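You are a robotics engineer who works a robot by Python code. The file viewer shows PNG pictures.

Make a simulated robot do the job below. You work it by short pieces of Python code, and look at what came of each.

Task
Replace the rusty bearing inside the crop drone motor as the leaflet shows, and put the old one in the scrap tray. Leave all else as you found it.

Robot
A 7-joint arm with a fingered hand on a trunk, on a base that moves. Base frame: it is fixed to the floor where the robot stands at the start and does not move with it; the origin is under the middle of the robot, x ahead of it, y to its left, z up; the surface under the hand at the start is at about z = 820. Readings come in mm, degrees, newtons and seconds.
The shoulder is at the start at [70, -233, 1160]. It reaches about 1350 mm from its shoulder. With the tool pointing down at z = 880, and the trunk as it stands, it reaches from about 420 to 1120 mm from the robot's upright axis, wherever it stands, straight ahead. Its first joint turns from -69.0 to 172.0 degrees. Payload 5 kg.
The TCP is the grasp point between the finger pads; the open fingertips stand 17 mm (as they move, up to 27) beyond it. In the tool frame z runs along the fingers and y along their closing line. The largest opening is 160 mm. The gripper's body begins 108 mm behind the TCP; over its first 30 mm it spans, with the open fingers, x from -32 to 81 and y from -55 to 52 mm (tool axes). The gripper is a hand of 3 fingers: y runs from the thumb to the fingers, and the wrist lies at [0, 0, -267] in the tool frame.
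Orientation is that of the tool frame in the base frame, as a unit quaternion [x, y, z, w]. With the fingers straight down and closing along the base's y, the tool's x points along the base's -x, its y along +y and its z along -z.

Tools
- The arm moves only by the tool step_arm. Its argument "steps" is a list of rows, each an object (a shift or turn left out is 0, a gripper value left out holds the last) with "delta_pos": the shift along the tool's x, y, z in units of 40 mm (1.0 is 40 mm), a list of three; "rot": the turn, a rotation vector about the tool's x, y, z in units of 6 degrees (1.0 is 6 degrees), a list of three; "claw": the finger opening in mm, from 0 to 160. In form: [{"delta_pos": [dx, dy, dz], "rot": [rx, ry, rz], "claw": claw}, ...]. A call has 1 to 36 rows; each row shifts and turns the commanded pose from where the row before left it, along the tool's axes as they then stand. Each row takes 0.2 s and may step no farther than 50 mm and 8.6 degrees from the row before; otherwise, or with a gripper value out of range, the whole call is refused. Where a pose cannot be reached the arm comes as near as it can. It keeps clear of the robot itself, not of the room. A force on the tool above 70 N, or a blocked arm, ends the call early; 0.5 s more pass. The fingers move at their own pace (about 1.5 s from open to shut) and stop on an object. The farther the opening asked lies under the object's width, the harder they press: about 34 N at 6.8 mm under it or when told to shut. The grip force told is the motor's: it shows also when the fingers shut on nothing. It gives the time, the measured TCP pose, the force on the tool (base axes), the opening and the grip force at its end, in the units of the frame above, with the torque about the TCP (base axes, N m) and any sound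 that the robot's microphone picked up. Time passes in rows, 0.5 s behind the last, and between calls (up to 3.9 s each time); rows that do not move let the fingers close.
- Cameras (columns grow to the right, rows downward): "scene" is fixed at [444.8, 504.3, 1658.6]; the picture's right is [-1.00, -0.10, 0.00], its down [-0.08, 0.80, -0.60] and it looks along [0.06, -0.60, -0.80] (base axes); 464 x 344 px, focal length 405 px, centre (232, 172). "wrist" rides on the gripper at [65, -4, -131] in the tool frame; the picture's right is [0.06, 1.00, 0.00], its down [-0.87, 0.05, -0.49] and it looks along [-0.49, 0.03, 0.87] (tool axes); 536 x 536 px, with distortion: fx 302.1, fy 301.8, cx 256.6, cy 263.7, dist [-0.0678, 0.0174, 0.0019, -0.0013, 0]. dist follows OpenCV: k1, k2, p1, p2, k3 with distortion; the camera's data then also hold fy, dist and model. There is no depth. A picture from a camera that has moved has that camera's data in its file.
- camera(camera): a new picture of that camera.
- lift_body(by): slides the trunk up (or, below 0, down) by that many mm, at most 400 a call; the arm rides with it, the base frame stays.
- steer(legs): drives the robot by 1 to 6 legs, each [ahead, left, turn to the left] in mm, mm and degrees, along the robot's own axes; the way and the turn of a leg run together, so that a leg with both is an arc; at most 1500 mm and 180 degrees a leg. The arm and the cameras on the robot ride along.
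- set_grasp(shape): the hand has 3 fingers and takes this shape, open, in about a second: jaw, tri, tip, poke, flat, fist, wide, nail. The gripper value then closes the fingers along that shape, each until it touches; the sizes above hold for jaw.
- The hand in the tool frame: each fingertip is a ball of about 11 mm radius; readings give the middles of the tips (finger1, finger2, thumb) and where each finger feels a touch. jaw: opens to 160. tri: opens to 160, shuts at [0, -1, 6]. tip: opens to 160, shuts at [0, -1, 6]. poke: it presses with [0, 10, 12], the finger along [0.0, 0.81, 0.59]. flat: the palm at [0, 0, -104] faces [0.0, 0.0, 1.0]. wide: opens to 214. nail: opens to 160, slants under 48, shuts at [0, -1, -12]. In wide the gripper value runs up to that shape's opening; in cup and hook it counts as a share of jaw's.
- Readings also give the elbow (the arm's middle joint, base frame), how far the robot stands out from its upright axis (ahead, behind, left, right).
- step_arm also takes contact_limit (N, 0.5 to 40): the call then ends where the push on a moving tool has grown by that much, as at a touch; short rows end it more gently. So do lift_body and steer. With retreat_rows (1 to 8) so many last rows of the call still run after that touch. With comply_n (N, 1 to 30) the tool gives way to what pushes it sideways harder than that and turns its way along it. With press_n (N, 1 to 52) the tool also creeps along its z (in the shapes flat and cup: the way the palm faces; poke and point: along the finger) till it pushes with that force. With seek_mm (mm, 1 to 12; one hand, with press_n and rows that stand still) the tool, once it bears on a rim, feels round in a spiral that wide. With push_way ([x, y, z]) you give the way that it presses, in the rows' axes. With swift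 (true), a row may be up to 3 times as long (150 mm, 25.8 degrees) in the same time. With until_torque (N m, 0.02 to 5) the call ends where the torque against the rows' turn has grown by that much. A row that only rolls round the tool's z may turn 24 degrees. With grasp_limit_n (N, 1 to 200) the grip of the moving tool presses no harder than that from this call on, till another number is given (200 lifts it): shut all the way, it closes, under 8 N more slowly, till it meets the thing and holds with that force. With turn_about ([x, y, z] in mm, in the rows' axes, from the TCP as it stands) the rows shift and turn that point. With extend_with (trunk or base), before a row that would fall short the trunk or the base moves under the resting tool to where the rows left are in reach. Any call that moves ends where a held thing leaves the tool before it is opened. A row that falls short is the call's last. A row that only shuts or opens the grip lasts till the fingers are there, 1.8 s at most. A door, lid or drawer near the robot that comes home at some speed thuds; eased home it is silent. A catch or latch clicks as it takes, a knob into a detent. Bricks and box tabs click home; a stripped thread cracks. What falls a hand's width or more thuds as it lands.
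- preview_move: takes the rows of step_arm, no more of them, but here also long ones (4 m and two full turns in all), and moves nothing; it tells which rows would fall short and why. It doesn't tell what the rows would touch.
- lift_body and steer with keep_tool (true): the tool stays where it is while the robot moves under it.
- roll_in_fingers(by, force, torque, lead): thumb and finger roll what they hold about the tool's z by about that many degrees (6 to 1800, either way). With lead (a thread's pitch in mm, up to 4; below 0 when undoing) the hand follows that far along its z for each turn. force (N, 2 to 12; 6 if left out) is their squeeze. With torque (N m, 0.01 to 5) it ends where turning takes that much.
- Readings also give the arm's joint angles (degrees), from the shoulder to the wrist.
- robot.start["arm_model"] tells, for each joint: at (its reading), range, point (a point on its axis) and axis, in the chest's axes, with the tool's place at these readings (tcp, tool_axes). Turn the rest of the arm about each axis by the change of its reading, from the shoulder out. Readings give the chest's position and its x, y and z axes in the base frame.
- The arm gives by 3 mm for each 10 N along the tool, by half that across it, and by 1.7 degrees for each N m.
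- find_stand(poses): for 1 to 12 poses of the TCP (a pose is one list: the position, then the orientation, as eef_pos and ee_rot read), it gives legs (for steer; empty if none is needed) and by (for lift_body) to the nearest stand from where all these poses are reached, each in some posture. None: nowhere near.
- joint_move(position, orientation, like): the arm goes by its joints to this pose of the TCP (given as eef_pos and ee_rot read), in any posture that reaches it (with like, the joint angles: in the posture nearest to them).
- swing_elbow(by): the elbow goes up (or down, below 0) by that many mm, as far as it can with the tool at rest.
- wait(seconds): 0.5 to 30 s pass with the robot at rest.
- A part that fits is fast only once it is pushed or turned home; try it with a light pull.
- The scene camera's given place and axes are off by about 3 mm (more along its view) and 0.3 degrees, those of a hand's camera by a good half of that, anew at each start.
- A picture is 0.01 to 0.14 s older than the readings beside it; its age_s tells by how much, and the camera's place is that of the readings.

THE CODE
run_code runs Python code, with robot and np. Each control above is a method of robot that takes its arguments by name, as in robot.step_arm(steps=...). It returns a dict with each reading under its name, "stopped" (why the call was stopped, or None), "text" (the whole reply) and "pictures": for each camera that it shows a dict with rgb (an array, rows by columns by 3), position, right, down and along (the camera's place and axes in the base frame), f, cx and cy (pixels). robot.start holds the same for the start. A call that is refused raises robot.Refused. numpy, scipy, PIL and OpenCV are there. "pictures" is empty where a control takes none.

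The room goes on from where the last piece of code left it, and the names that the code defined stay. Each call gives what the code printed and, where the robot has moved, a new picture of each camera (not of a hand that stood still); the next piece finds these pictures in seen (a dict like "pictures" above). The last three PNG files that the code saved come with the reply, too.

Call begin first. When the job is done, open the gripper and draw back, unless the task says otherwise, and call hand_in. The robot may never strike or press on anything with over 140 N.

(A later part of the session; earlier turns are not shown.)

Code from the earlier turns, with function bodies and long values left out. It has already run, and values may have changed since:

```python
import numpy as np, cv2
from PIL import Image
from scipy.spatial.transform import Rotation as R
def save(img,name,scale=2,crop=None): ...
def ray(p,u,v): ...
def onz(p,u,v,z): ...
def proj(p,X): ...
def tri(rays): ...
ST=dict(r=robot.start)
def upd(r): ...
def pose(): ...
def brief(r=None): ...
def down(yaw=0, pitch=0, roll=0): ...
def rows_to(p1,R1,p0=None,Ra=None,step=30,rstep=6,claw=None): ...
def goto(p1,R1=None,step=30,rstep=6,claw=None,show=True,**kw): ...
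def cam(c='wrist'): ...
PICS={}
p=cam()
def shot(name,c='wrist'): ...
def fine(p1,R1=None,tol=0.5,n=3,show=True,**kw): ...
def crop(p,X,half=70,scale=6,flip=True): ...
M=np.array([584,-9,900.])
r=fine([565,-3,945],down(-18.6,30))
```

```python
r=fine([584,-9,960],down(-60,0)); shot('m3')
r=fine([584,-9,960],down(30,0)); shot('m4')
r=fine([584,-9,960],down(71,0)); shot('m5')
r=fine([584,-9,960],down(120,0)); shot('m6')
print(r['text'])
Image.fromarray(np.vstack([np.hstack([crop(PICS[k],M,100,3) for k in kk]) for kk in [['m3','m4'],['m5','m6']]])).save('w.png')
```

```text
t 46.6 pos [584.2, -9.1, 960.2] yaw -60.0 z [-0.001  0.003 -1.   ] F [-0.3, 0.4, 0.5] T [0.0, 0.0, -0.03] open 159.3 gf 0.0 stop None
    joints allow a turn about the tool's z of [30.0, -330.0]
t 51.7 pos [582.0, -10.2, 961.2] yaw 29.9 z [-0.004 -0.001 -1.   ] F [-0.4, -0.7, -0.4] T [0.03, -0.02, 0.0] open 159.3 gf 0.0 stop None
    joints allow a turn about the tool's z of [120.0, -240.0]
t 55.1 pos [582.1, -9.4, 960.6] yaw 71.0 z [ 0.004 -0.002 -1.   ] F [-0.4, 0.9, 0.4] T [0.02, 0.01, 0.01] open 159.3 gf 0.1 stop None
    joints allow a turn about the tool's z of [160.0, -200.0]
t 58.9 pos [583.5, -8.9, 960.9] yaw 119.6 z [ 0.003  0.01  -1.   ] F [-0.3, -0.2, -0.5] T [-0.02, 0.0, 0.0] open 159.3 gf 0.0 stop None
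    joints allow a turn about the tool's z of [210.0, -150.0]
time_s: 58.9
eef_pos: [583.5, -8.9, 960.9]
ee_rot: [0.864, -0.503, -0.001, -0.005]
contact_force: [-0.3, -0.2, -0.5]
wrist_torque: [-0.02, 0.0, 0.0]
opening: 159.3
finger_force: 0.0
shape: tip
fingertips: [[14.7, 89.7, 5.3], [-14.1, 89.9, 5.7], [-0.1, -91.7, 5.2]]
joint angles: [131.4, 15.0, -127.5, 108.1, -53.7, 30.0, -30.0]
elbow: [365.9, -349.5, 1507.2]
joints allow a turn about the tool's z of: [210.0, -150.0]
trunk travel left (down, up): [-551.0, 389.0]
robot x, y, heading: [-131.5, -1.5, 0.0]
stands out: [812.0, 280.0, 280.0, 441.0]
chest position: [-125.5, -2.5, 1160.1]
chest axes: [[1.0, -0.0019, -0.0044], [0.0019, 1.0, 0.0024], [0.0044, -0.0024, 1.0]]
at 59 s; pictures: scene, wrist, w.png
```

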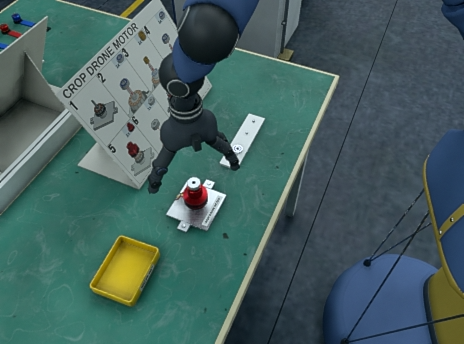

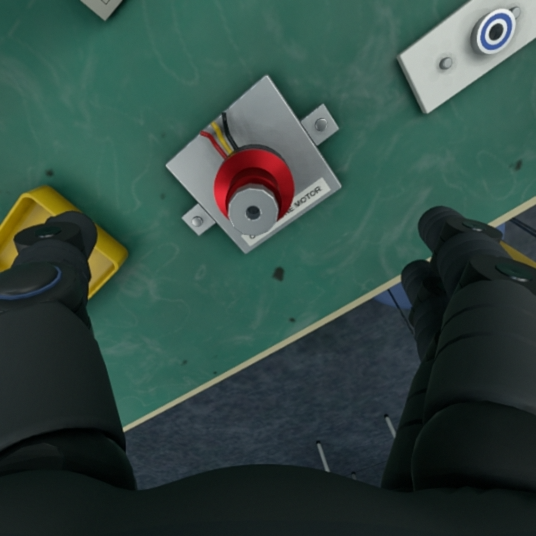

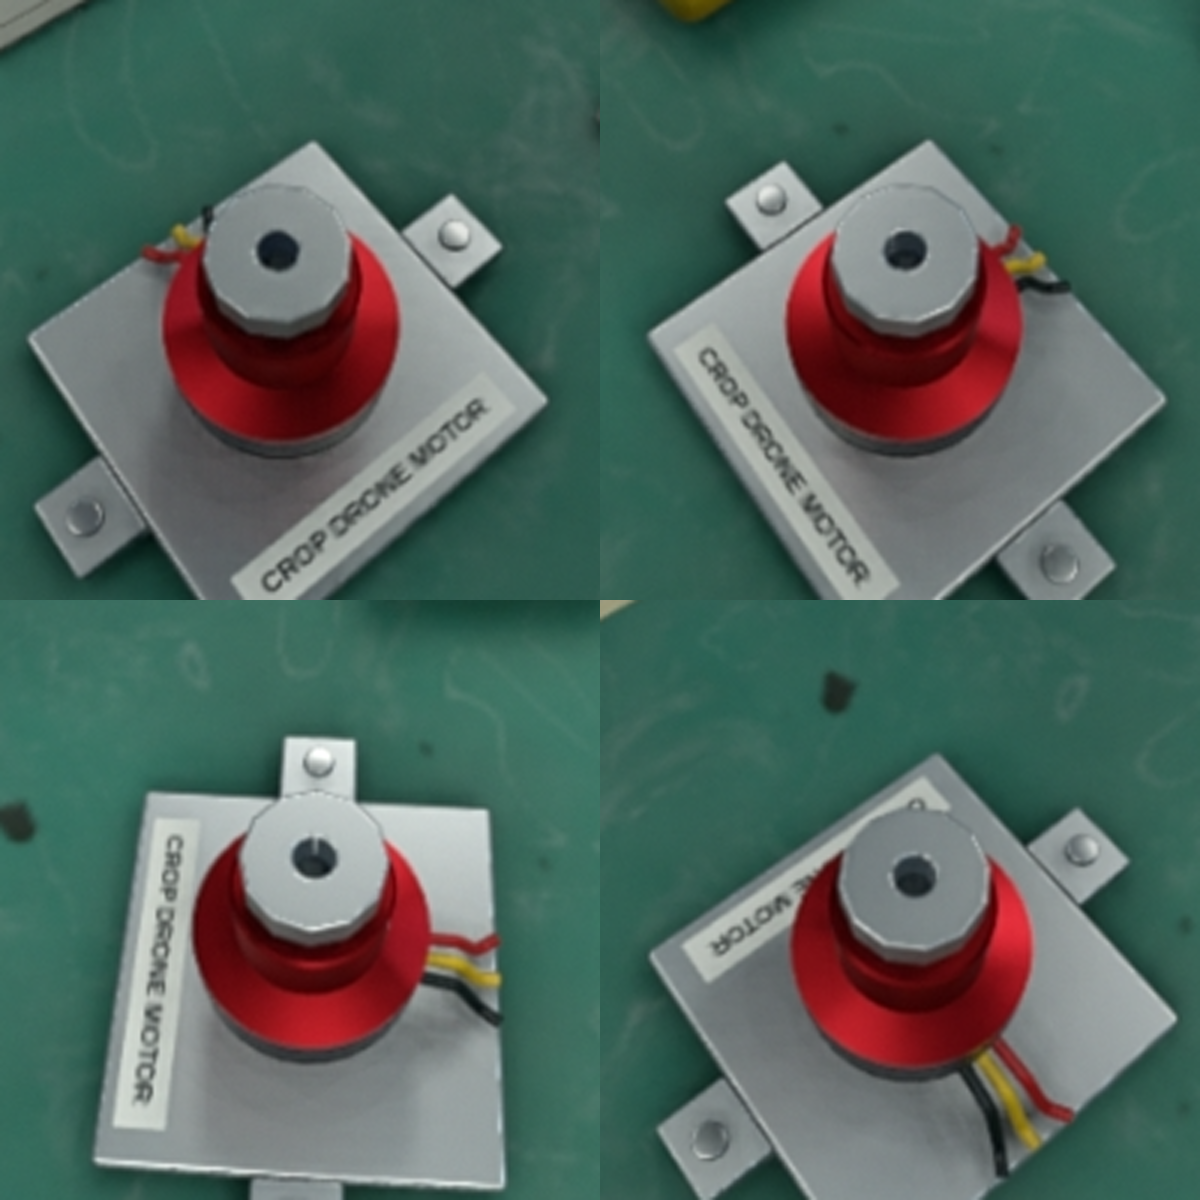

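```python
def uncrop(p,X,half,scale,cx,cy,flip=True):
    u,v=proj(p,X)[0]; u=int(round(u));v=int(round(v))
    N=2*half*scale
    cx%=N; cy%=N
    if flip: cx=N-1-cx; cy=N-1-cy
    return np.array([(cx+.5)/scale-.5+u-half,(cy+.5)/scale-.5+v-half])
obs={}
def add(k,sc_,**pts):
    for n,c in pts.items(): obs.setdefault(n,{})[k]=uncrop(PICS[k],M,100,sc_,*c)
# corners: FL far-left (tray side, leaflet side), FR, NL, NR
add('m1',4,nut=(389,321),FL=(172,251),FR=(644,277),NL=(93,748),NR=(661,791),bL=(73,468),bR=(715,509))
add('m2',4,nut=(1197,273),FL=(965,452),FR=(1446,484),bL=(832,632),bR=(1546,686))
add('m3',3,nut=(278,250),FL=(28,339),FR=(313,141),NR=(548,400),bL=(85,516),bR=(454,234))
add('m4',3,nut=(906,249),FL=(929,140),NL=(648,334),FR=(1166,399),bL=(771,198),bR=(1058,562))
add('m5',3,nut=(315,858),FL=(489,810),NL=(148,793),NR=(95,1162),FR=(504,1186),bL=(319,761))
add('m6',3,nut=(914,876),NL=(937,754),NR=(650,956),FL=(1177,1019),bL=(1082,849),bR=(711,1138))
P0={}
for n,o in obs.items():
    X,e=tri([ray(PICS[k],*uv) for k,uv in o.items()]); P0[n]=X
    print(n,X.round(1),np.round(e,1))
for k in ['m0','m1','m2','m3','m4','m5','m6']:
    p=PICS[k]; Rt=R.from_quat(p['q'])
    print(k,Rt.inv().apply(p['position']-p['eef']).round(2),Rt.inv().apply(p['right']).round(4),Rt.inv().apply(p['along']).round(4))
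```

```text
nut [588.1  -8.9 921.3] [0.4 0.6 0.9 0.7 0.4 0.6]
FL [656.9  25.4 828.3] [0.6 0.8 0.  0.7 0.6 0.6]
FR [621.6 -77.7 829.2] [0.3 0.8 0.8 0.5 0.7]
NL [554.2  60.5 827.4] [0.5 0.6 0.3 0.6]
NR [519.4 -43.4 828. ] [0.6 0.6 0.6 0.7]
bL [609.7  54.7 832.2] [0.4 0.5 0.7 0.8 0.4 0.6]
bR [566.5 -72.5 831.8] [0.1 0.5 1.  1.1 0.5]
m0 [  65.89   -2.43 -130.08] [6.420e-02 9.979e-01 6.000e-04] [-0.4913  0.0311  0.8704]
m1 [  64.46   -2.32 -131.36] [ 6.190e-02  9.981e-01 -1.000e-04] [-0.49    0.0305  0.8711]
m2 [  64.83   -3.37 -130.79] [ 6.100e-02  9.982e-01 -4.000e-04] [-0.4933  0.0304  0.8692]
m3 [  66.25   -2.63 -131.42] [6.100e-02 9.981e-01 5.000e-04] [-0.4932  0.0297  0.8695]
m4 [  63.17   -2.7  -131.66] [ 0.0613  0.9982 -0.0023] [-0.49    0.0321  0.8711]
m5 [  62.63   -5.37 -131.53] [ 0.0634  0.9981 -0.0035] [-0.4909  0.0341  0.8705]
m6 [  63.87   -5.05 -130.  ] [ 6.41e-02  9.98e-01 -5.00e-04] [-0.4899  0.0318  0.8712]
at 59 s; pictures: none, as the robot has not moved
```

```python
r=robot.camera(camera='wrist'); print(r['text'], r.keys())
r=goto([588,-9,960],down(-18.6,0),rstep=8)
for i in range(3):
    r=upd(robot.wait(seconds=0.5)); print(r['eef_pos'],r['ee_rot'],r['joint angles'],r['chest position'], cam()['position'])
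for d in [[1,0,0],[1,0,0],[1,0,0],[-1,0,0],[-1,0,0],[-1,0,0],[0,1,0],[0,1,0],[0,-1,0],[0,-1,0]]:
    p0,Ra=pose()
    r=upd(robot.step_arm(steps=[dict(delta_pos=(Ra.inv().apply(d)/40).tolist())])); print(d,r['eef_pos'],r['ee_rot'],r['joint angles'],cam()['position'])
```

```text
taken dict_keys(['stopped', 'text', 'taken', 'pictures'])
t 62.8 pos [587.6, -9.1, 958.3] yaw -18.8 z [-0.002  0.002 -1.   ] F [0.1, 0.0, 0.0] T [-0.02, 0.01, -0.02] open 159.3 gf 0.0 stop None
    joints allow a turn about the tool's z of [70.0, -280.0]
[587.4, -8.8, 958.3] [0.161, 0.987, 0.001, 0.0] [120.8, 19.8, -112.9, 105.9, -70.7, 24.3, 103.0] [-124.6, -3.3, 1161.6] [ 524.5    9.5 1089.3]
[587.4, -8.8, 958.4] [0.161, 0.987, 0.001, 0.0] [120.8, 19.8, -112.9, 105.9, -70.7, 24.3, 102.9] [-124.7, -3.3, 1161.6] [ 524.5    9.6 1089.3]
[587.4, -8.8, 958.4] [0.161, 0.987, 0.001, 0.0] [120.8, 19.8, -112.9, 105.9, -70.7, 24.3, 102.9] [-124.7, -3.3, 1161.6] [ 524.5    9.6 1089.3]
[1, 0, 0] [587.8, -9.2, 958.3] [0.161, 0.987, 0.001, 0.0] [120.8, 19.7, -113.0, 105.7, -70.8, 24.3, 102.8] [ 525.9    9.  1089.2]
[1, 0, 0] [589.3, -8.8, 958.5] [0.161, 0.987, 0.001, 0.0] [120.8, 19.7, -113.0, 105.6, -70.8, 24.4, 102.7] [ 526.1    9.  1089.6]
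[1, 0, 0] [589.8, -8.5, 957.4] [0.161, 0.987, 0.001, 0.0] [120.8, 19.7, -113.0, 105.4, -70.8, 24.4, 102.5] [ 527.3    9.2 1088.6]
[-1, 0, 0] [588.7, -7.9, 957.7] [0.161, 0.987, 0.001, 0.0] [120.7, 19.7, -113.0, 105.6, -70.8, 24.3, 102.7] [ 526.9    9.6 1089.1]
[-1, 0, 0] [588.8, -7.9, 957.7] [0.161, 0.987, 0.001, 0.0] [120.7, 19.7, -113.0, 105.6, -70.8, 24.3, 102.7] [ 527.     9.6 1089.1]
[-1, 0, 0] [587.5, -7.8, 957.4] [0.161, 0.987, 0.001, 0.0] [120.7, 19.7, -112.9, 105.8, -70.8, 24.2, 102.9] [ 524.5    9.7 1088.7]
[0, 1, 0] [587.1, -8.5, 957.5] [0.161, 0.987, 0.001, 0.0] [120.8, 19.7, -112.8, 105.8, -70.8, 24.3, 102.9] [ 524.4   10.1 1089.3]
[0, 1, 0] [585.7, -6.0, 958.6] [0.161, 0.987, 0.001, 0.0] [120.8, 19.6, -112.7, 105.8, -70.9, 24.3, 103.0] [ 523.6    9.5 1090.4]
[0, -1, 0] [586.7, -7.1, 955.7] [0.161, 0.987, 0.001, 0.0] [120.7, 19.6, -112.8, 105.8, -70.9, 24.2, 103.0] [ 524.3   11.9 1089.5]
[0, -1, 0] [587.2, -7.4, 957.8] [0.161, 0.987, 0.001, 0.0] [120.7, 19.8, -112.8, 105.9, -70.9, 24.2, 102.9] [ 525.6    9.1 1089.7]
at 70 s; pictures: scene, wrist
```

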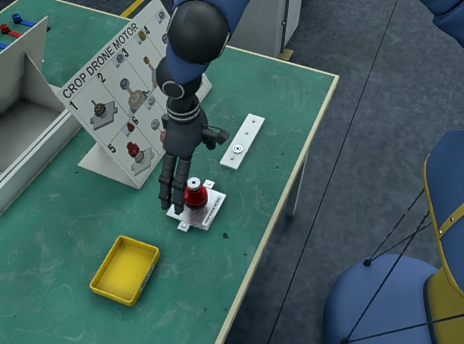

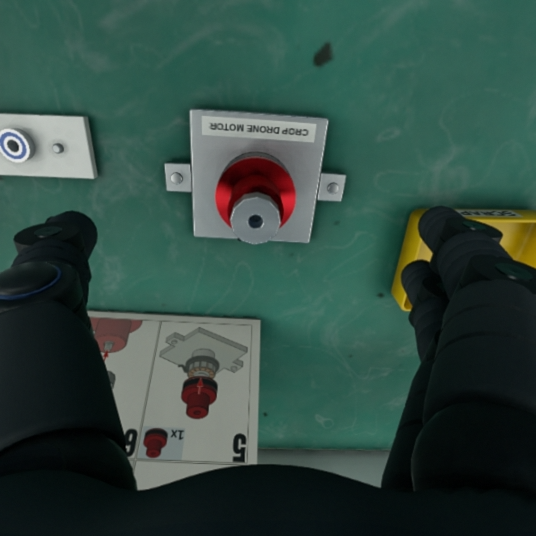

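```python
shot('m7')
def turn(yaw,pitch=0):
    p0,Ra=pose(); return goto(p0,down(yaw,pitch),rstep=8,show=False)
turn(161); upd(robot.wait(seconds=0.5)); shot('m8')
turn(205); upd(robot.wait(seconds=0.5)); shot('m9')
turn(90); turn(-18.6)
r=goto([565,0,950],down(-18.6,20),show=False)
print(robot.preview_move(steps=rows_to([560,0,935],down(-18.6,50)))['text'])
r=goto([560,0,935],down(-18.6,50)); upd(robot.wait(seconds=0.5)); shot('m10')
Image.fromarray(np.vstack([np.hstack([crop(PICS[k],M,100,3) for k in kk]) for kk in [['m7','m8'],['m9','m10']]])).save('w.png')
```

```text
every row is in reach
fingertips at the last pose, as now bent (base frame): [[584.0, 88.0, 919.0], [602.0, 82.0, 942.0], [534.0, -88.0, 932.0]]
t 86.5 pos [560.1, 1.2, 933.8] yaw -18.2 z [ 0.731 -0.244 -0.637] F [-0.2, 0.0, 1.3] T [0.0, -0.01, 0.0] open 159.3 gf 0.0 stop None
    joints allow a turn about the tool's z of [20.0, -220.0]
at 87 s; pictures: scene, wrist, w.png
```

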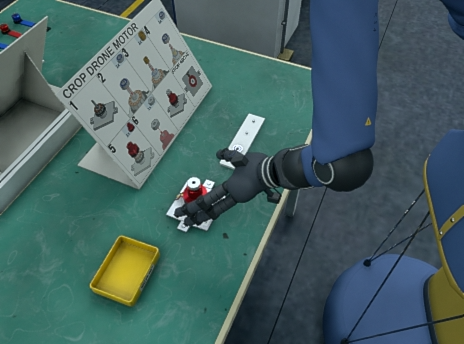

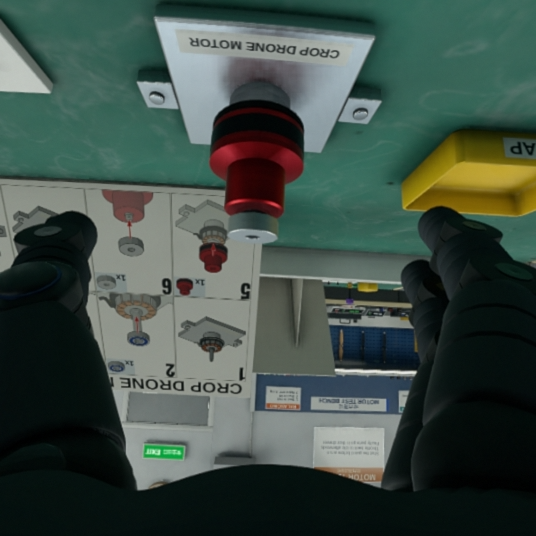

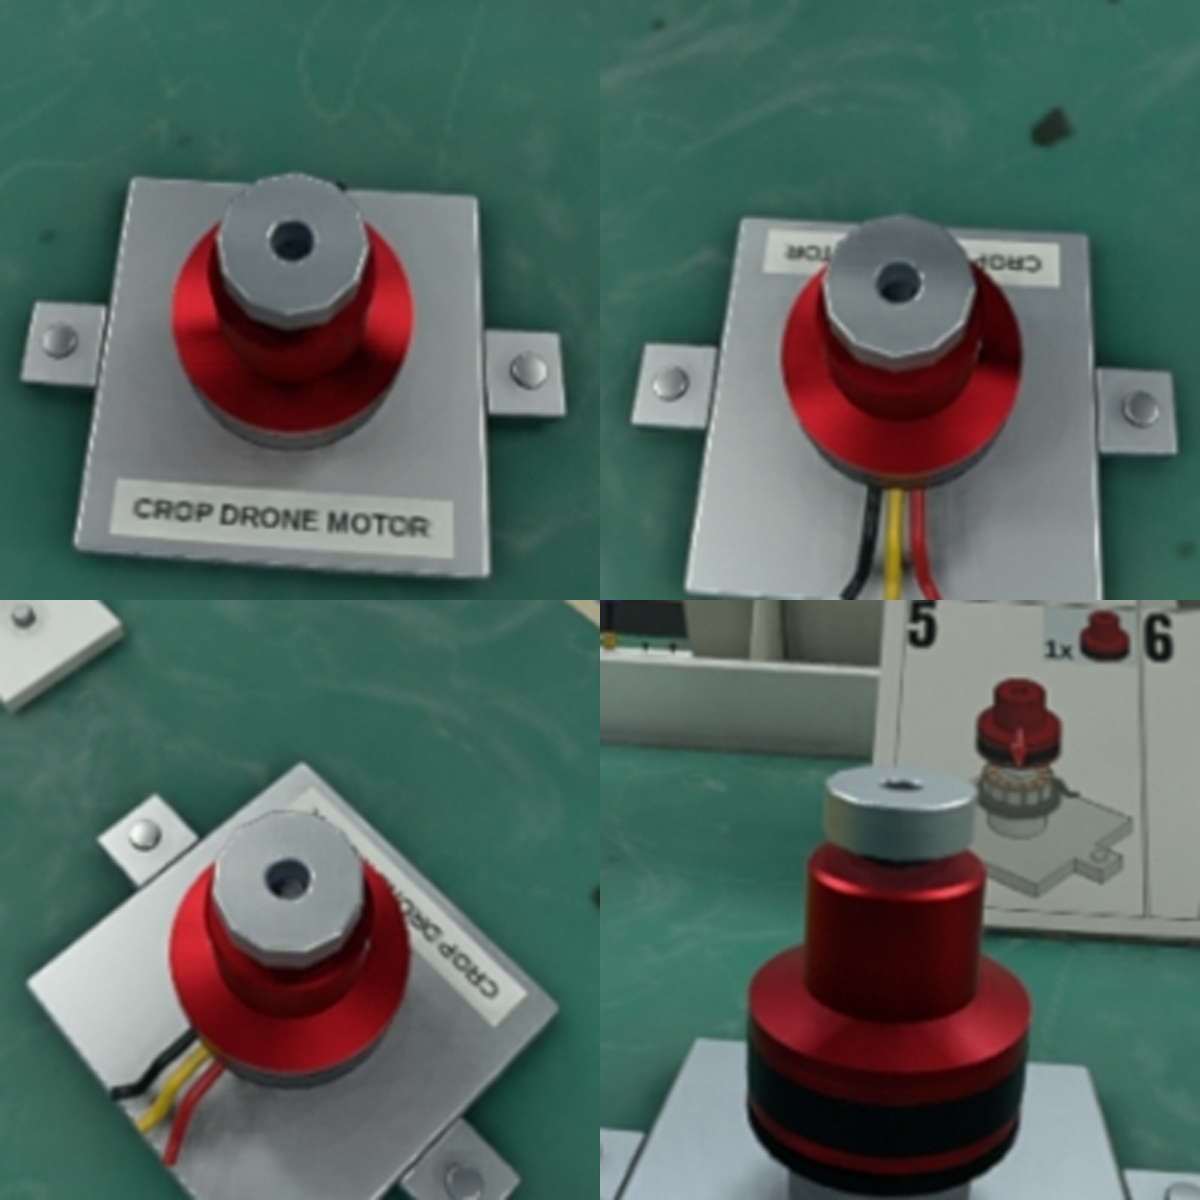

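```python
add('m7',3,nut=(292,240),FL=(132,178),FR=(477,197),NL=(74,547),NR=(489,577),bL=(59,339),bR=(528,370))
add('m8',3,nut=(899,281),NR=(741,218),NL=(1088,235),FR=(686,590),bR=(670,382),bL=(1140,407))
add('m9',3,nut=(289,878),NR=(303,762),NL=(558,1008),FR=(27,983),bR=(146,834))
add('m10',3,nut=(901,784),FL=(697,1039),FR=(1088,1067))
obs['NL']['m10']=np.array([375.5,35.5]); obs['NR']['m10']=np.array([154.5,16])
obs['NL']['m2']=np.array([356.5,69]); obs['NR']['m2']=np.array([179,54.5])
from scipy.optimize import least_squares
CT0=np.array([64.7,-3.7,-131.0])
def camR(p): return R.from_matrix(np.stack([p['right'],p['down'],p['along']],1))
CR0=R.from_rotvec(np.mean([(R.from_quat(PICS[k]['q']).inv()*camR(PICS[k])).as_rotvec() for k in PICS if k[0]=='m'],0))
def mkcam(p,pos,Rc):
    q=dict(p); m=Rc.as_matrix(); q.update(position=pos,right=m[:,0],down=m[:,1],along=m[:,2]); return q
views=['m%d'%i for i in range(1,11)]; names=list(obs)
def unpack(x):
    he=x[:6]; cams={}
    for i,k in enumerate(views):
        p=PICS[k]; Rt=R.from_quat(p['q']); d=x[6+6*i:12+6*i]
        pos0=0.5*(p['position']+p['eef']+Rt.apply(CT0))
        cams[k]=mkcam(p,pos0+Rt.apply(he[:3])+d[:3],R.from_rotvec(np.radians(d[3:]))*R.from_rotvec(Rt.apply(np.radians(he[3:])))*camR(p))
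    pts=dict(zip(names,x[6+6*len(views):].reshape(-1,3)))
    return he,cams,pts
def res(x):
    he,cams,pts=unpack(x); r=[he[:3]/1.8,he[3:]/0.18]
    for i in range(len(views)):
        d=x[6+6*i:12+6*i]; r+=[d[:3]/0.6,d[3:]/0.15]
    for n in names:
        for k,uv in obs[n].items(): r.append((proj(cams[k],pts[n])[0]-uv)/0.35)
    return np.concatenate(r)
x0=np.concatenate([np.zeros(6+6*len(views))]+[P0[n] for n in names])
sol=least_squares(res,x0,loss='soft_l1'); HE,CAMS,PTS=unpack(sol.x)
print(HE.round(2),np.sqrt(np.mean(sol.fun**2)))
print(np.sqrt(np.diag(np.linalg.inv(sol.jac.T@sol.jac)))[:6].round(2))
for n in names: print(n,PTS[n].round(2))
print(sol.x[6:66].reshape(-1,6).round(2))
print('plate centre',np.mean([PTS[k] for k in ['FL','FR','NL','NR']],0),np.linalg.norm(PTS['FL']-PTS['FR']),np.linalg.norm(PTS['FL']-PTS['NL']))
AX=PTS['nut'][:2].copy()
def overlay(p,X,circles,half=70,scale=8,pts=()):
    c=crop(p,X,half,scale,flip=False).copy(); u,v=proj(p,X)[0]; u=int(round(u));v=int(round(v))
    t=np.linspace(0,2*np.pi,48,endpoint=False)
    def dot(a,b,col,rad=1): cv2.circle(c,(int(round((a-u+half+.5)*scale-.5)),int(round((b-v+half+.5)*scale-.5))),rad,col,-1)
    for (x,y,z,r_) in circles:
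        for a,b in proj(p,np.stack([x+r_*np.cos(t),y+r_*np.sin(t),z+0*t],1)): dot(a,b,(255,255,0))
    for P in pts: dot(*proj(p,P)[0],(0,255,255),2)
    return c[::-1,::-1].copy()
cs=[(*AX,PTS['nut'][2],15),(*AX,PTS['nut'][2]-10,15),(*AX,906,18),(*AX,880,18),(*AX,873,30),(*AX,851,30)]
Image.fromarray(overlay(CAMS['m10'],[*AX,885],cs,90,7)).save('w.png')
```

```text
[ 0.05 -0.96  0.11 -0.14  0.01  0.01] 0.5771053115781191
[0.83 0.38 1.67 0.07 0.09 0.15]
nut [587.89  -9.54 920.93]
FL [656.87  24.74 827.69]
FR [621.79 -78.61 828.1 ]
NL [553.91  59.98 826.7 ]
NR [518.81 -43.79 827.38]
bL [609.6   54.28 831.44]
bR [566.24 -73.06 831.3 ]
[[ 0.2   0.05 -0.28  0.03 -0.04  0.05]
 [ 0.11  0.15  0.01 -0.05  0.07  0.14]
 [-0.29  0.66  0.04  0.08 -0.01 -0.12]
 [ 0.11  0.06 -0.01 -0.03 -0.14  0.08]
 [ 0.37 -0.02  0.12 -0.04 -0.04 -0.08]
 [-0.02  0.09  0.3   0.    0.07 -0.03]
 [-0.2  -0.41 -0.21  0.01 -0.02  0.  ]
 [-0.36 -0.35 -0.19  0.04  0.03 -0.1 ]
 [ 0.11 -0.03  0.28 -0.    0.   -0.09]
 [-0.05 -0.11 -0.03 -0.    0.13  0.25]]
plate centre [587.84840637  -9.42201905 827.46610886] 109.14635873314853 108.8256045478938
at 87 s; pictures: w.png
```

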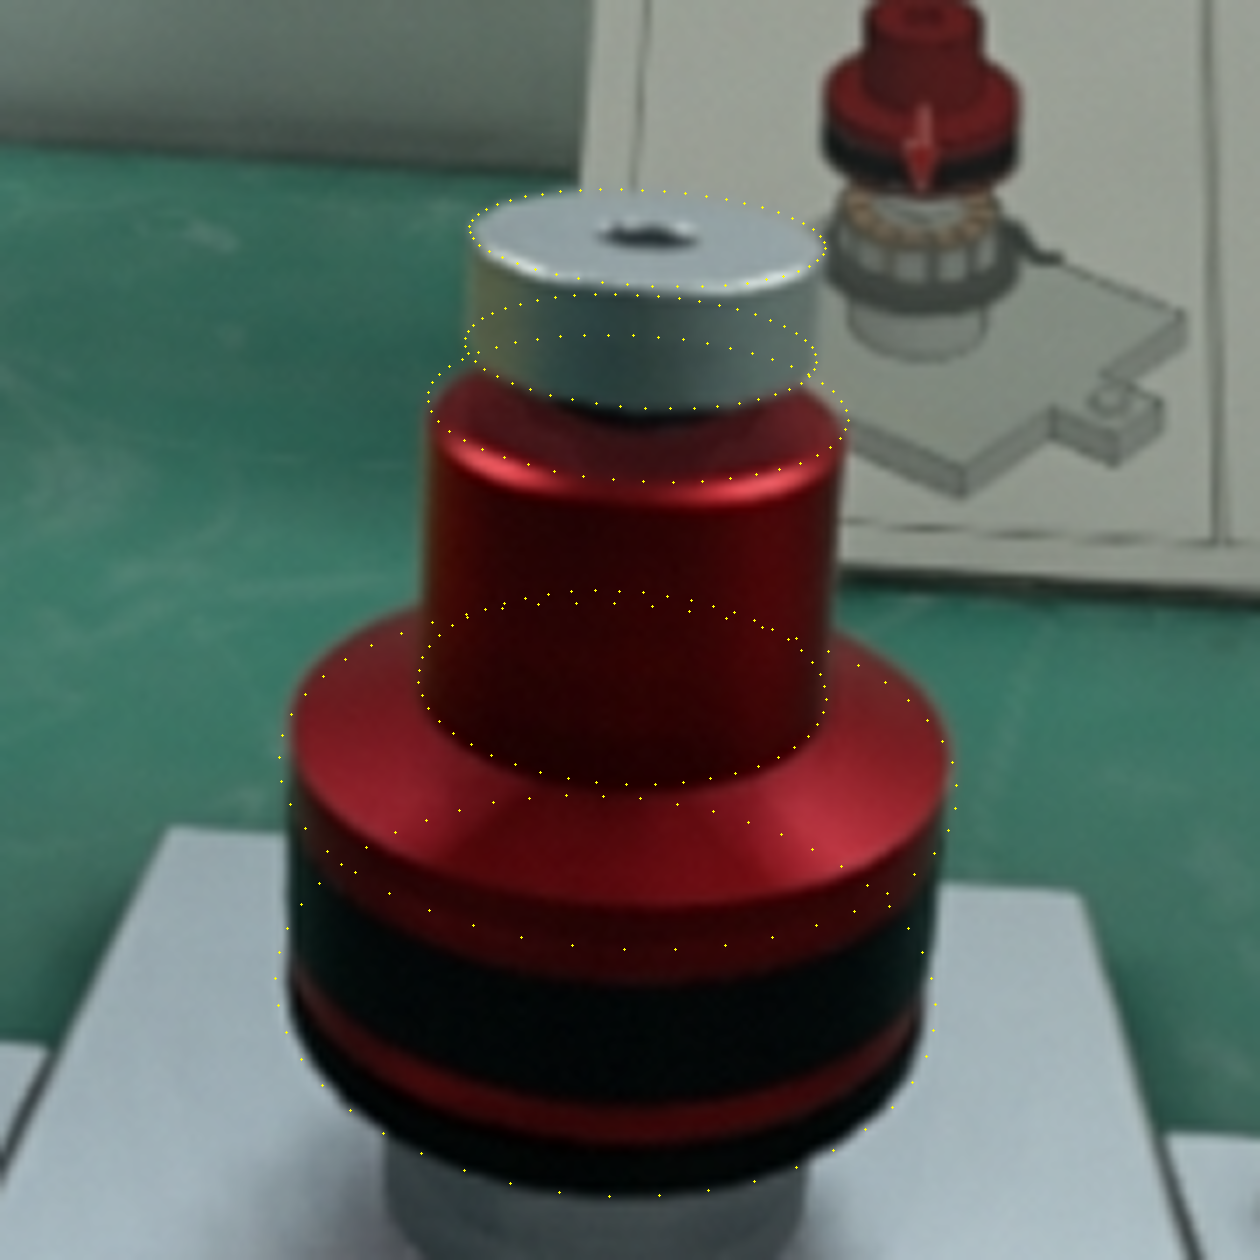

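```python
YAW=-18.6
CT=CT0+HE[:3]
EST=dict(p=pose()[0],v=1.0)
LOG=[]
def fuse(r,pred=None,q=0.02):
    z=np.array(r['eef_pos'],float)
    if pred is None or r['stopped'] or np.linalg.norm(pred-z)>3.5: EST.update(p=z,v=0.5)
    else:
        v=EST['v']+q; k=v/(v+0.5); EST.update(p=pred+k*(z-pred),v=v*(1-k))
def rel(d,step=20,claw=None,show=True,still=0,**kw):
    d=np.array(d,float); Ra=pose()[1]
    n=int(max(1,np.ceil(np.linalg.norm(d)/step)))
    rows=[dict(delta_pos=(Ra.inv().apply(d/n)/40).tolist()) for i in range(n)]+[{} for i in range(still)]
    if claw is not None: rows[0]['claw']=float(claw)
    r=upd(robot.step_arm(steps=rows,**kw)); fuse(r,EST['p']+d,0.02+(0.004*np.linalg.norm(d))**2)
    if show: brief(r); print('    est',EST['p'].round(2))
    return r
def to(p,**kw): return rel(np.array(p,float)-EST['p'],**kw)
def orient(Rt):
    p0,Ra=pose(); rv=(Ra.inv()*Rt).as_rotvec(); n=int(max(1,np.ceil(np.degrees(np.linalg.norm(rv))/8)))
    r=upd(robot.step_arm(steps=[dict(rot=(np.degrees(rv)/n/6).tolist()) for i in range(n)])); fuse(r,EST['p'],0.1); return r
def claw(c,still=0,show=True,**kw):
    r=upd(robot.step_arm(steps=[dict(claw=float(c))]+[{} for i in range(still)],**kw))
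    if show: brief(r); print('    tips',r['fingertips'])
    return r
def wait(t=1):
    r=upd(robot.wait(seconds=t)); brief(r); return r
def tcp_for(c,z,off=(0,0),yaw=None):
    Rt=down(YAW if yaw is None else yaw); return np.array([c[0],c[1],z])-Rt.apply([off[0],off[1],0])
r=goto([570,-3,965],down(YAW,20),show=False)
r=goto([588,-10,965],down(YAW,0),show=False); fuse(r)
orient(down(YAW))
to(tcp_for(AX,950,(0,1.4)),claw=48)
to(tcp_for(AX,938,(0,1.4)))
p=shot('n0'); save(p['rgb'][::-1,::-1].copy(),'w.png',4,(150,180,410,440))
```

```text
t 91.2 pos [586.5, -11.5, 951.4] yaw -18.5 z [-0.    -0.002 -1.   ] F [0.2, -0.5, -0.1] T [-0.02, -0.05, -0.03] open 134.4 gf 0.0 stop None
    joints allow a turn about the tool's z of [70.0, -280.0]
    est [587.09 -11.1  950.52]
t 91.9 pos [586.7, -10.9, 937.0] yaw -18.5 z [ 0.002 -0.002 -1.   ] F [0.3, 0.0, 0.2] T [-0.01, 0.03, -0.03] open 88.6 gf 0.2 stop None
    joints allow a turn about the tool's z of [70.0, -280.0]
    est [587.22 -10.88 937.71]
at 92 s; pictures: scene, wrist, w.png
```

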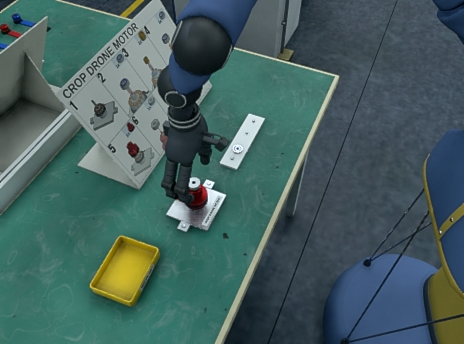

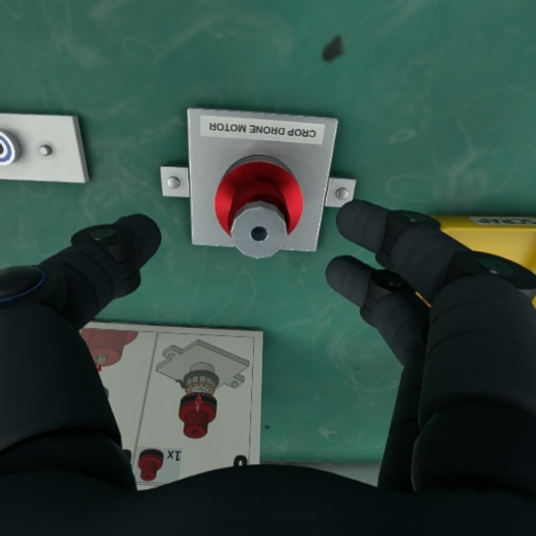

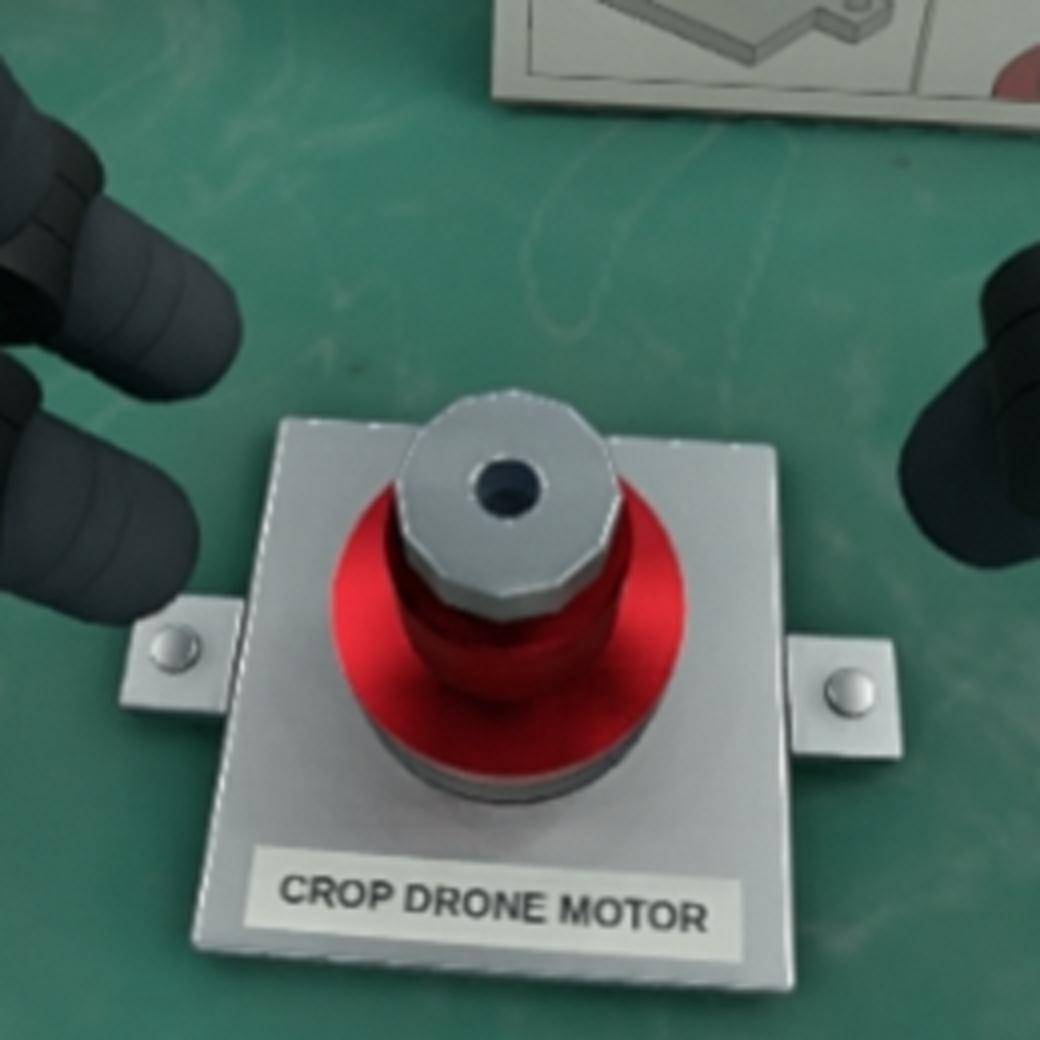

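```python
def gray(p):
    if 'g' not in p: p['g']=cv2.cvtColor(p['rgb'],cv2.COLOR_RGB2GRAY).astype(np.float32)
    return p['g']
def ortho(p,X,half,res=0.25,img=None):
    n=int(round(half/res)); a=np.arange(-n,n+1)*res
    gx,gy=np.meshgrid(a,a)
    uv=proj(p,np.stack([X[0]+gx.ravel(),X[1]+gy.ravel(),np.full(gx.size,X[2])],1)).astype(np.float32).reshape(2*n+1,2*n+1,2)
    return cv2.remap(gray(p) if img is None else img,uv[...,0],uv[...,1],cv2.INTER_CUBIC)
def hp(a): return a-cv2.GaussianBlur(a,(0,0),8)
def match(ref,cur,X,half=7,search=4,res=0.25):
    T=hp(ortho(ref,X,half+search,res)); k=int(round(search/res)); T=T[k:-k,k:-k]
    I=hp(ortho(cur,X,half+search,res))
    m=cv2.matchTemplate(I,T,cv2.TM_CCOEFF_NORMED); j,i=np.unravel_index(m.argmax(),m.shape)
    if not(0<i<m.shape[1]-1 and 0<j<m.shape[0]-1): return None,0
    sp=lambda a,b,c:0.5*(a-c)/(a-2*b+c)
    d=np.array([i-k+sp(*m[j,i-1:i+2]),j-k+sp(*m[j-1:j+2,i]),0])*res
    return X+d,m[j,i]
U=np.array([np.cos(np.radians(YAW)),np.sin(np.radians(YAW)),0]); V=np.array([-U[1],U[0],0])
C=np.array([*AX,827.5])
FEAT=[(CAMS['m7'],PTS[k]) for k in ['FL','FR','NL','NR','bL','bR']]
FEAT+=[(CAMS['m7'],C-40*U+v*V) for v in (-36,-18,0,18,36)]
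FEAT+=[(CAMS['m7'],C-11*U+v*V) for v in (-78,78)]
FEAT+=[(CAMS['m7'],onz(CAMS['m7'],322,54,819.7))]
def nominal(p):
    Rt=R.from_quat(p['q']); pos0=0.5*(p['position']+p['eef']+Rt.apply(CT0))
    return mkcam(p,pos0+Rt.apply(HE[:3]),R.from_rotvec(Rt.apply(np.radians(HE[3:])))*camR(p))
def locate(p,feat=None,verbose=True):
    c0=nominal(p); c=c0; x=np.zeros(6)
    mk=lambda x: mkcam(c0,c0['position']+x[:3],R.from_rotvec(np.radians(x[3:]))*camR(c0))
    for it in range(2):
        O=[]
        for ref,X in (feat or FEAT):
            uv=proj(c,X)[0]
            if not(12<uv[0]<524 and 12<uv[1]<524): continue
            Y,sc_=match(ref,c,X)
            if sc_>0.75: O.append((X,proj(c,Y)[0]))
        if not O: break
        Xs=np.array([o[0] for o in O]);uvs=np.array([o[1] for o in O])
        f=lambda x: np.concatenate([x[:3]/0.6,x[3:]/0.12,((proj(mk(x),Xs)-uvs)/0.2).ravel()])
        so=least_squares(f,x,loss='soft_l1'); x=so.x; c=mk(x)
    Rt=camR(c)*(R.from_rotvec(np.radians(HE[3:]))*CR0).inv()
    c['tcp']=c['position']-Rt.apply(CT); c['Rt']=Rt; c['n']=len(O)
    if verbose: print('locate n',len(O),'rms px %.2f'%(0.2*np.sqrt(np.mean(so.fun[6:]**2)) if O else -1),'tcp',c['tcp'].round(2),'z',Rt.apply([0,0,1]).round(4),'corr',x.round(2))
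    return c
def look(name,feat=None,use=True):
    c=locate(shot(name),feat); CAMS[name]=c
    if use and c['n']>=4: EST.update(p=c['tcp'].copy(),v=0.04)
    return c
claw(48)
for k in ['m1','m7','n0']: locate(PICS[k])
c=look('n1')
to(tcp_for(AX,921.5,(0,1.4)),contact_limit=4)
c=look('n2')
Image.fromarray(overlay(c,[*AX,910],[(*AX,921,15)],80,6)).save('w.png')
```

```text
t 92.9 pos [586.8, -10.5, 936.8] yaw -18.5 z [ 0.002 -0.002 -1.   ] F [-0.1, -0.1, 0.5] T [-0.03, 0.01, -0.02] open 47.0 gf 0.0 stop None
    mean force [0.16, 0.35, -0.03]
    joints allow a turn about the tool's z of [70.0, -280.0]
    tips [[15.0, 33.3, 5.9], [-15.0, 34.2, 5.5], [-0.1, -37.3, 4.4]]
locate n 14 rms px 0.07 tcp [584.33  -8.81 949.46] z [-0.0015  0.0027 -1.    ] corr [ 0.18  0.05 -0.42  0.02 -0.05  0.01]
locate n 14 rms px 0.01 tcp [587.42  -8.03 958.  ] z [-1.1e-03  5.0e-04 -1.0e+00] corr [-0.06 -0.22 -0.18 -0.03  0.01 -0.  ]
locate n 14 rms px 0.06 tcp [587.81 -10.25 937.26] z [ 0.001  -0.0034 -1.    ] corr [ 0.72  0.41  0.07  0.04 -0.08  0.05]
locate n 12 rms px 0.05 tcp [587.89  -9.96 937.1 ] z [ 0.0013 -0.0032 -1.    ] corr [ 0.61  0.41  0.09  0.03 -0.09  0.06]
t 94.0 pos [588.2, -12.1, 922.4] yaw -18.5 z [-0.    -0.002 -1.   ] F [0.5, -0.2, 0.0] T [-0.01, 0.02, 0.0] open 47.4 gf 0.0 stop None
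    joints allow a turn about the tool's z of [70.0, -280.0]
    est [587.53 -11.01 921.6 ]
locate n 11 rms px 0.08 tcp [587.73 -10.85 922.18] z [-0.0015 -0.0028 -1.    ] corr [-0.26  0.33 -0.51  0.01  0.04  0.07]
at 94 s; pictures: scene, wrist, w.png
```

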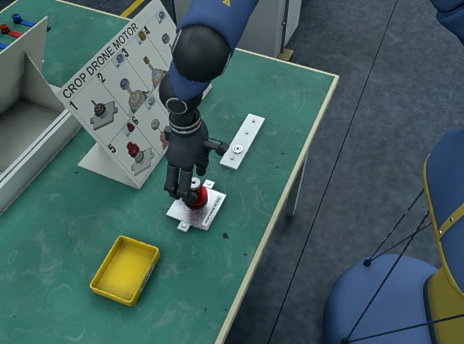

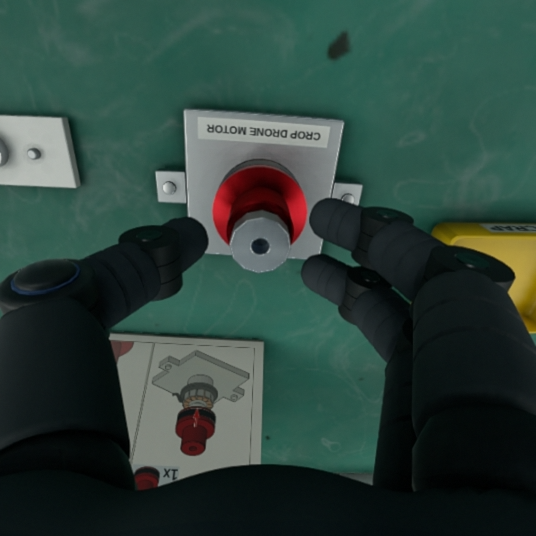

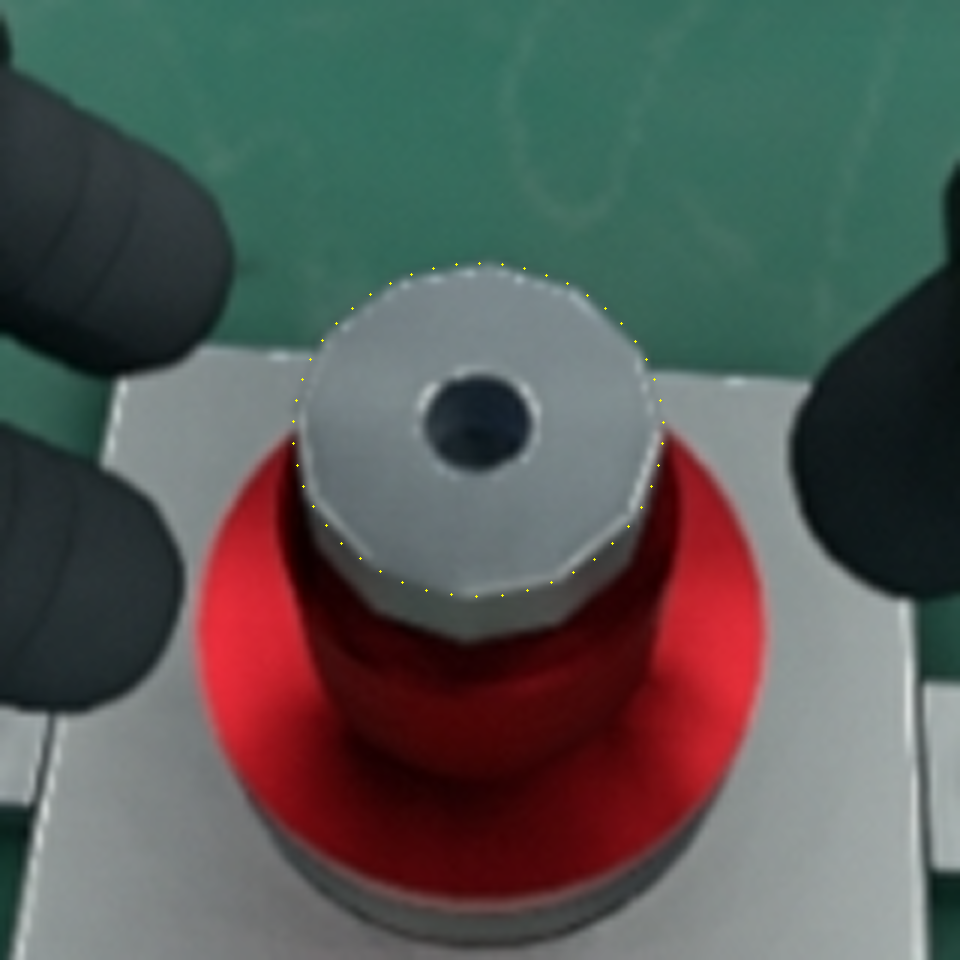

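```python
r=claw(0,still=3,grasp_limit_n=6); print(r['text'])
r=wait(1)
c=look('n3')
Image.fromarray(overlay(c,[*AX,910],[(*AX,921,15)],80,6)).save('w.png')
```

```text
t 95.9 pos [588.2, -12.3, 922.7] yaw -18.5 z [ 0.002 -0.002 -1.   ] F [-0.2, -0.3, 0.7] T [-0.04, 0.0, -0.04] open 19.2 gf 4.3 stop None
    mean force [-0.03, -0.11, 0.02]
    touch [[10.1, 10.5, 5.8], [-9.1, 10.7, 5.9], [1.2, -11.9, 5.0]]
    joints allow a turn about the tool's z of [70.0, -280.0]
    tips [[14.8, 18.8, 6.0], [-15.6, 17.9, 5.3], [-0.1, -22.2, 4.9]]
time_s: 95.9
eef_pos: [588.2, -12.3, 922.7]
ee_rot: [0.161, 0.987, -0.001, 0.001]
contact_force: [-0.2, -0.3, 0.7]
mean force: [-0.03, -0.11, 0.02]
wrist_torque: [-0.04, 0.0, -0.04]
opening: 19.2
finger_force: 4.3
shape: tip
fingertips: [[14.8, 18.8, 6.0], [-15.6, 17.9, 5.3], [-0.1, -22.2, 4.9]]
touch: [[10.1, 10.5, 5.8], [-9.1, 10.7, 5.9], [1.2, -11.9, 5.0]]
joint angles: [125.5, 16.3, -124.0, 107.4, -58.7, 25.6, 106.4]
elbow: [395.8, -361.7, 1461.0]
joints allow a turn about the tool's z of: [70.0, -280.0]
trunk travel left (down, up): [-551.0, 389.0]
robot x, y, heading: [-131.5, -1.5, 0.0]
stands out: [769.0, 280.0, 280.0, 453.0]
chest position: [-124.1, -2.5, 1160.1]
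chest axes: [[1.0, -0.0019, -0.0047], [0.0019, 1.0, 0.0024], [0.0047, -0.0024, 1.0]]
t 96.9 pos [588.2, -12.3, 922.6] yaw -18.5 z [ 0.002 -0.002 -1.   ] F [0.3, -0.4, 0.7] T [0.04, -0.02, 0.02] open 19.4 gf 6.3 stop None
    mean force [0.08, -0.45, -0.3]
    touch [[10.4, 10.1, 5.7], [-8.6, 10.5, 6.7], [1.4, -12.3, 4.4]]
locate n 12 rms px 0.08 tcp [587.79 -11.22 922.29] z [-8.0e-04 -2.9e-03 -1.0e+00] corr [-0.11  0.22 -0.54 -0.01  0.05  0.07]
at 97 s; pictures: scene, wrist, w.png
```

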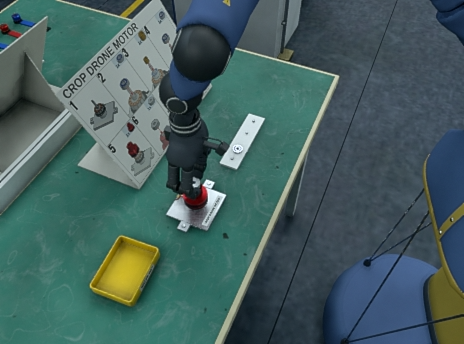

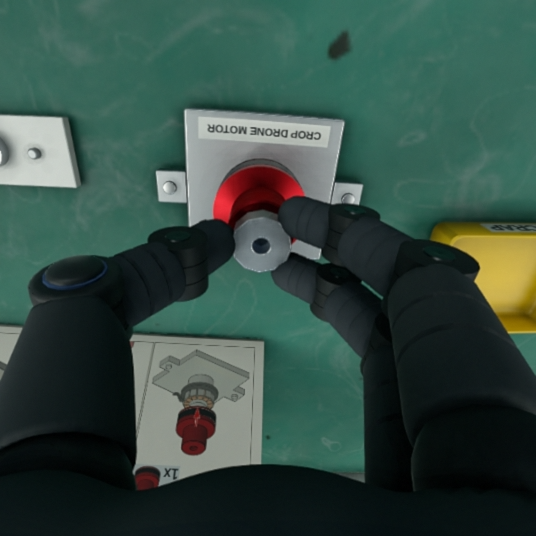

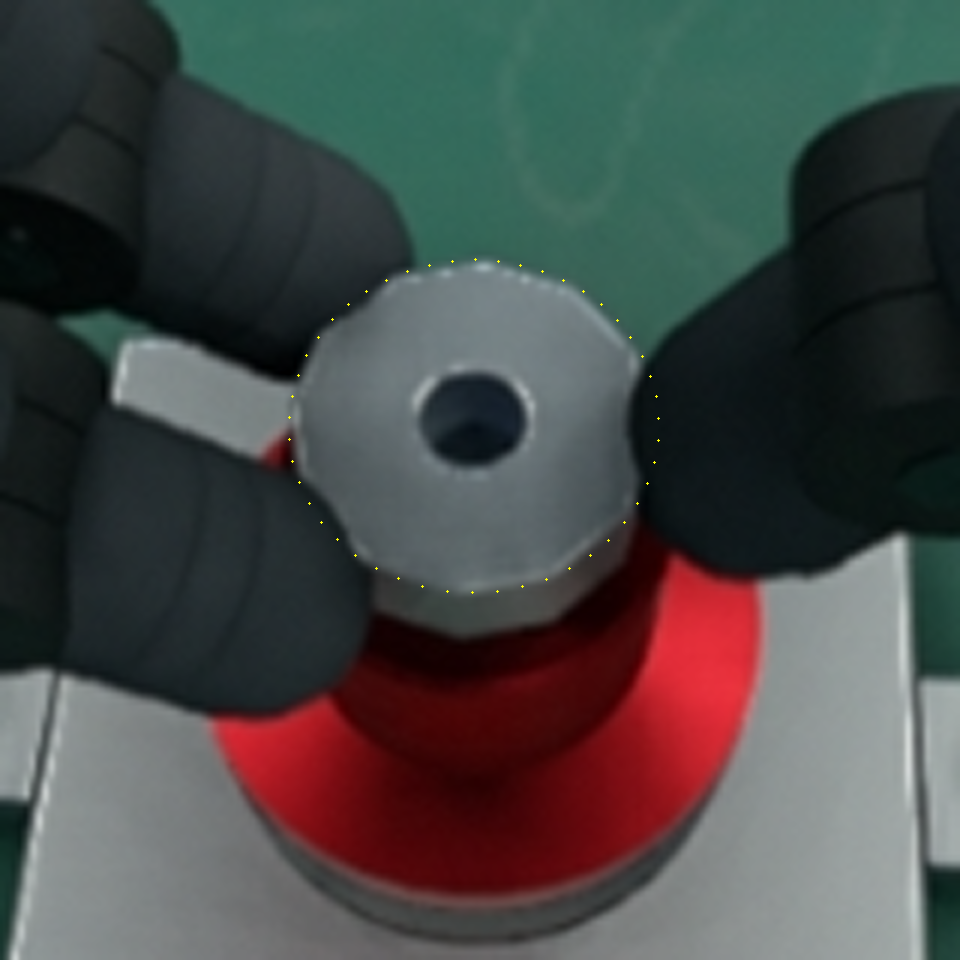

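```python
r=rel([0,0,1.5],step=0.5,still=3,contact_limit=3)
c=look('n4')
Image.fromarray(overlay(c,[*AX,910],[(*AX,921,15)],80,6)).save('w.png')
r=rel([0,0,-1.5],step=0.5,still=3)
```

```text
t 98.5 pos [588.3, -11.9, 922.9] yaw -18.5 z [ 0.002 -0.    -1.   ] F [0.5, -0.8, -0.2] T [0.02, -0.01, -0.02] open 18.7 gf 6.0 stop stopped in row 6: the force on the tool changed by as much as was asked; the commanded pose now lies on the row's line, as far along as the tool got
    mean force [0.07, -0.86, -1.11]
    touch [[9.7, 9.6, 6.9], [-9.1, 10.8, 5.2], [1.1, -12.9, 5.0]]
    joints allow a turn about the tool's z of [70.0, -280.0]
    stopped in row 6 the force on the tool changed by as much as was asked; the commanded pose now lies on the row's line, as far along as the tool got
    est [588.3 -11.9 922.9]
locate n 12 rms px 0.13 tcp [587.9  -10.73 922.53] z [-7.0e-04 -2.2e-03 -1.0e+00] corr [-0.1   0.33 -0.6  -0.    0.06  0.09]
t 99.8 pos [588.3, -11.7, 922.6] yaw -18.5 z [ 0.002 -0.002 -1.   ] F [0.8, -0.5, 1.5] T [0.03, 0.01, 0.0] open 18.7 gf 5.8 stop None
    mean force [0.83, -0.83, 0.79]
    touch [[9.9, 10.6, 6.5], [-8.4, 11.0, 5.9], [1.5, -13.1, 5.2]]
    joints allow a turn about the tool's z of [70.0, -280.0]
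    est [587.95 -10.84 921.19]
at 100 s; pictures: scene, wrist, w.png
```

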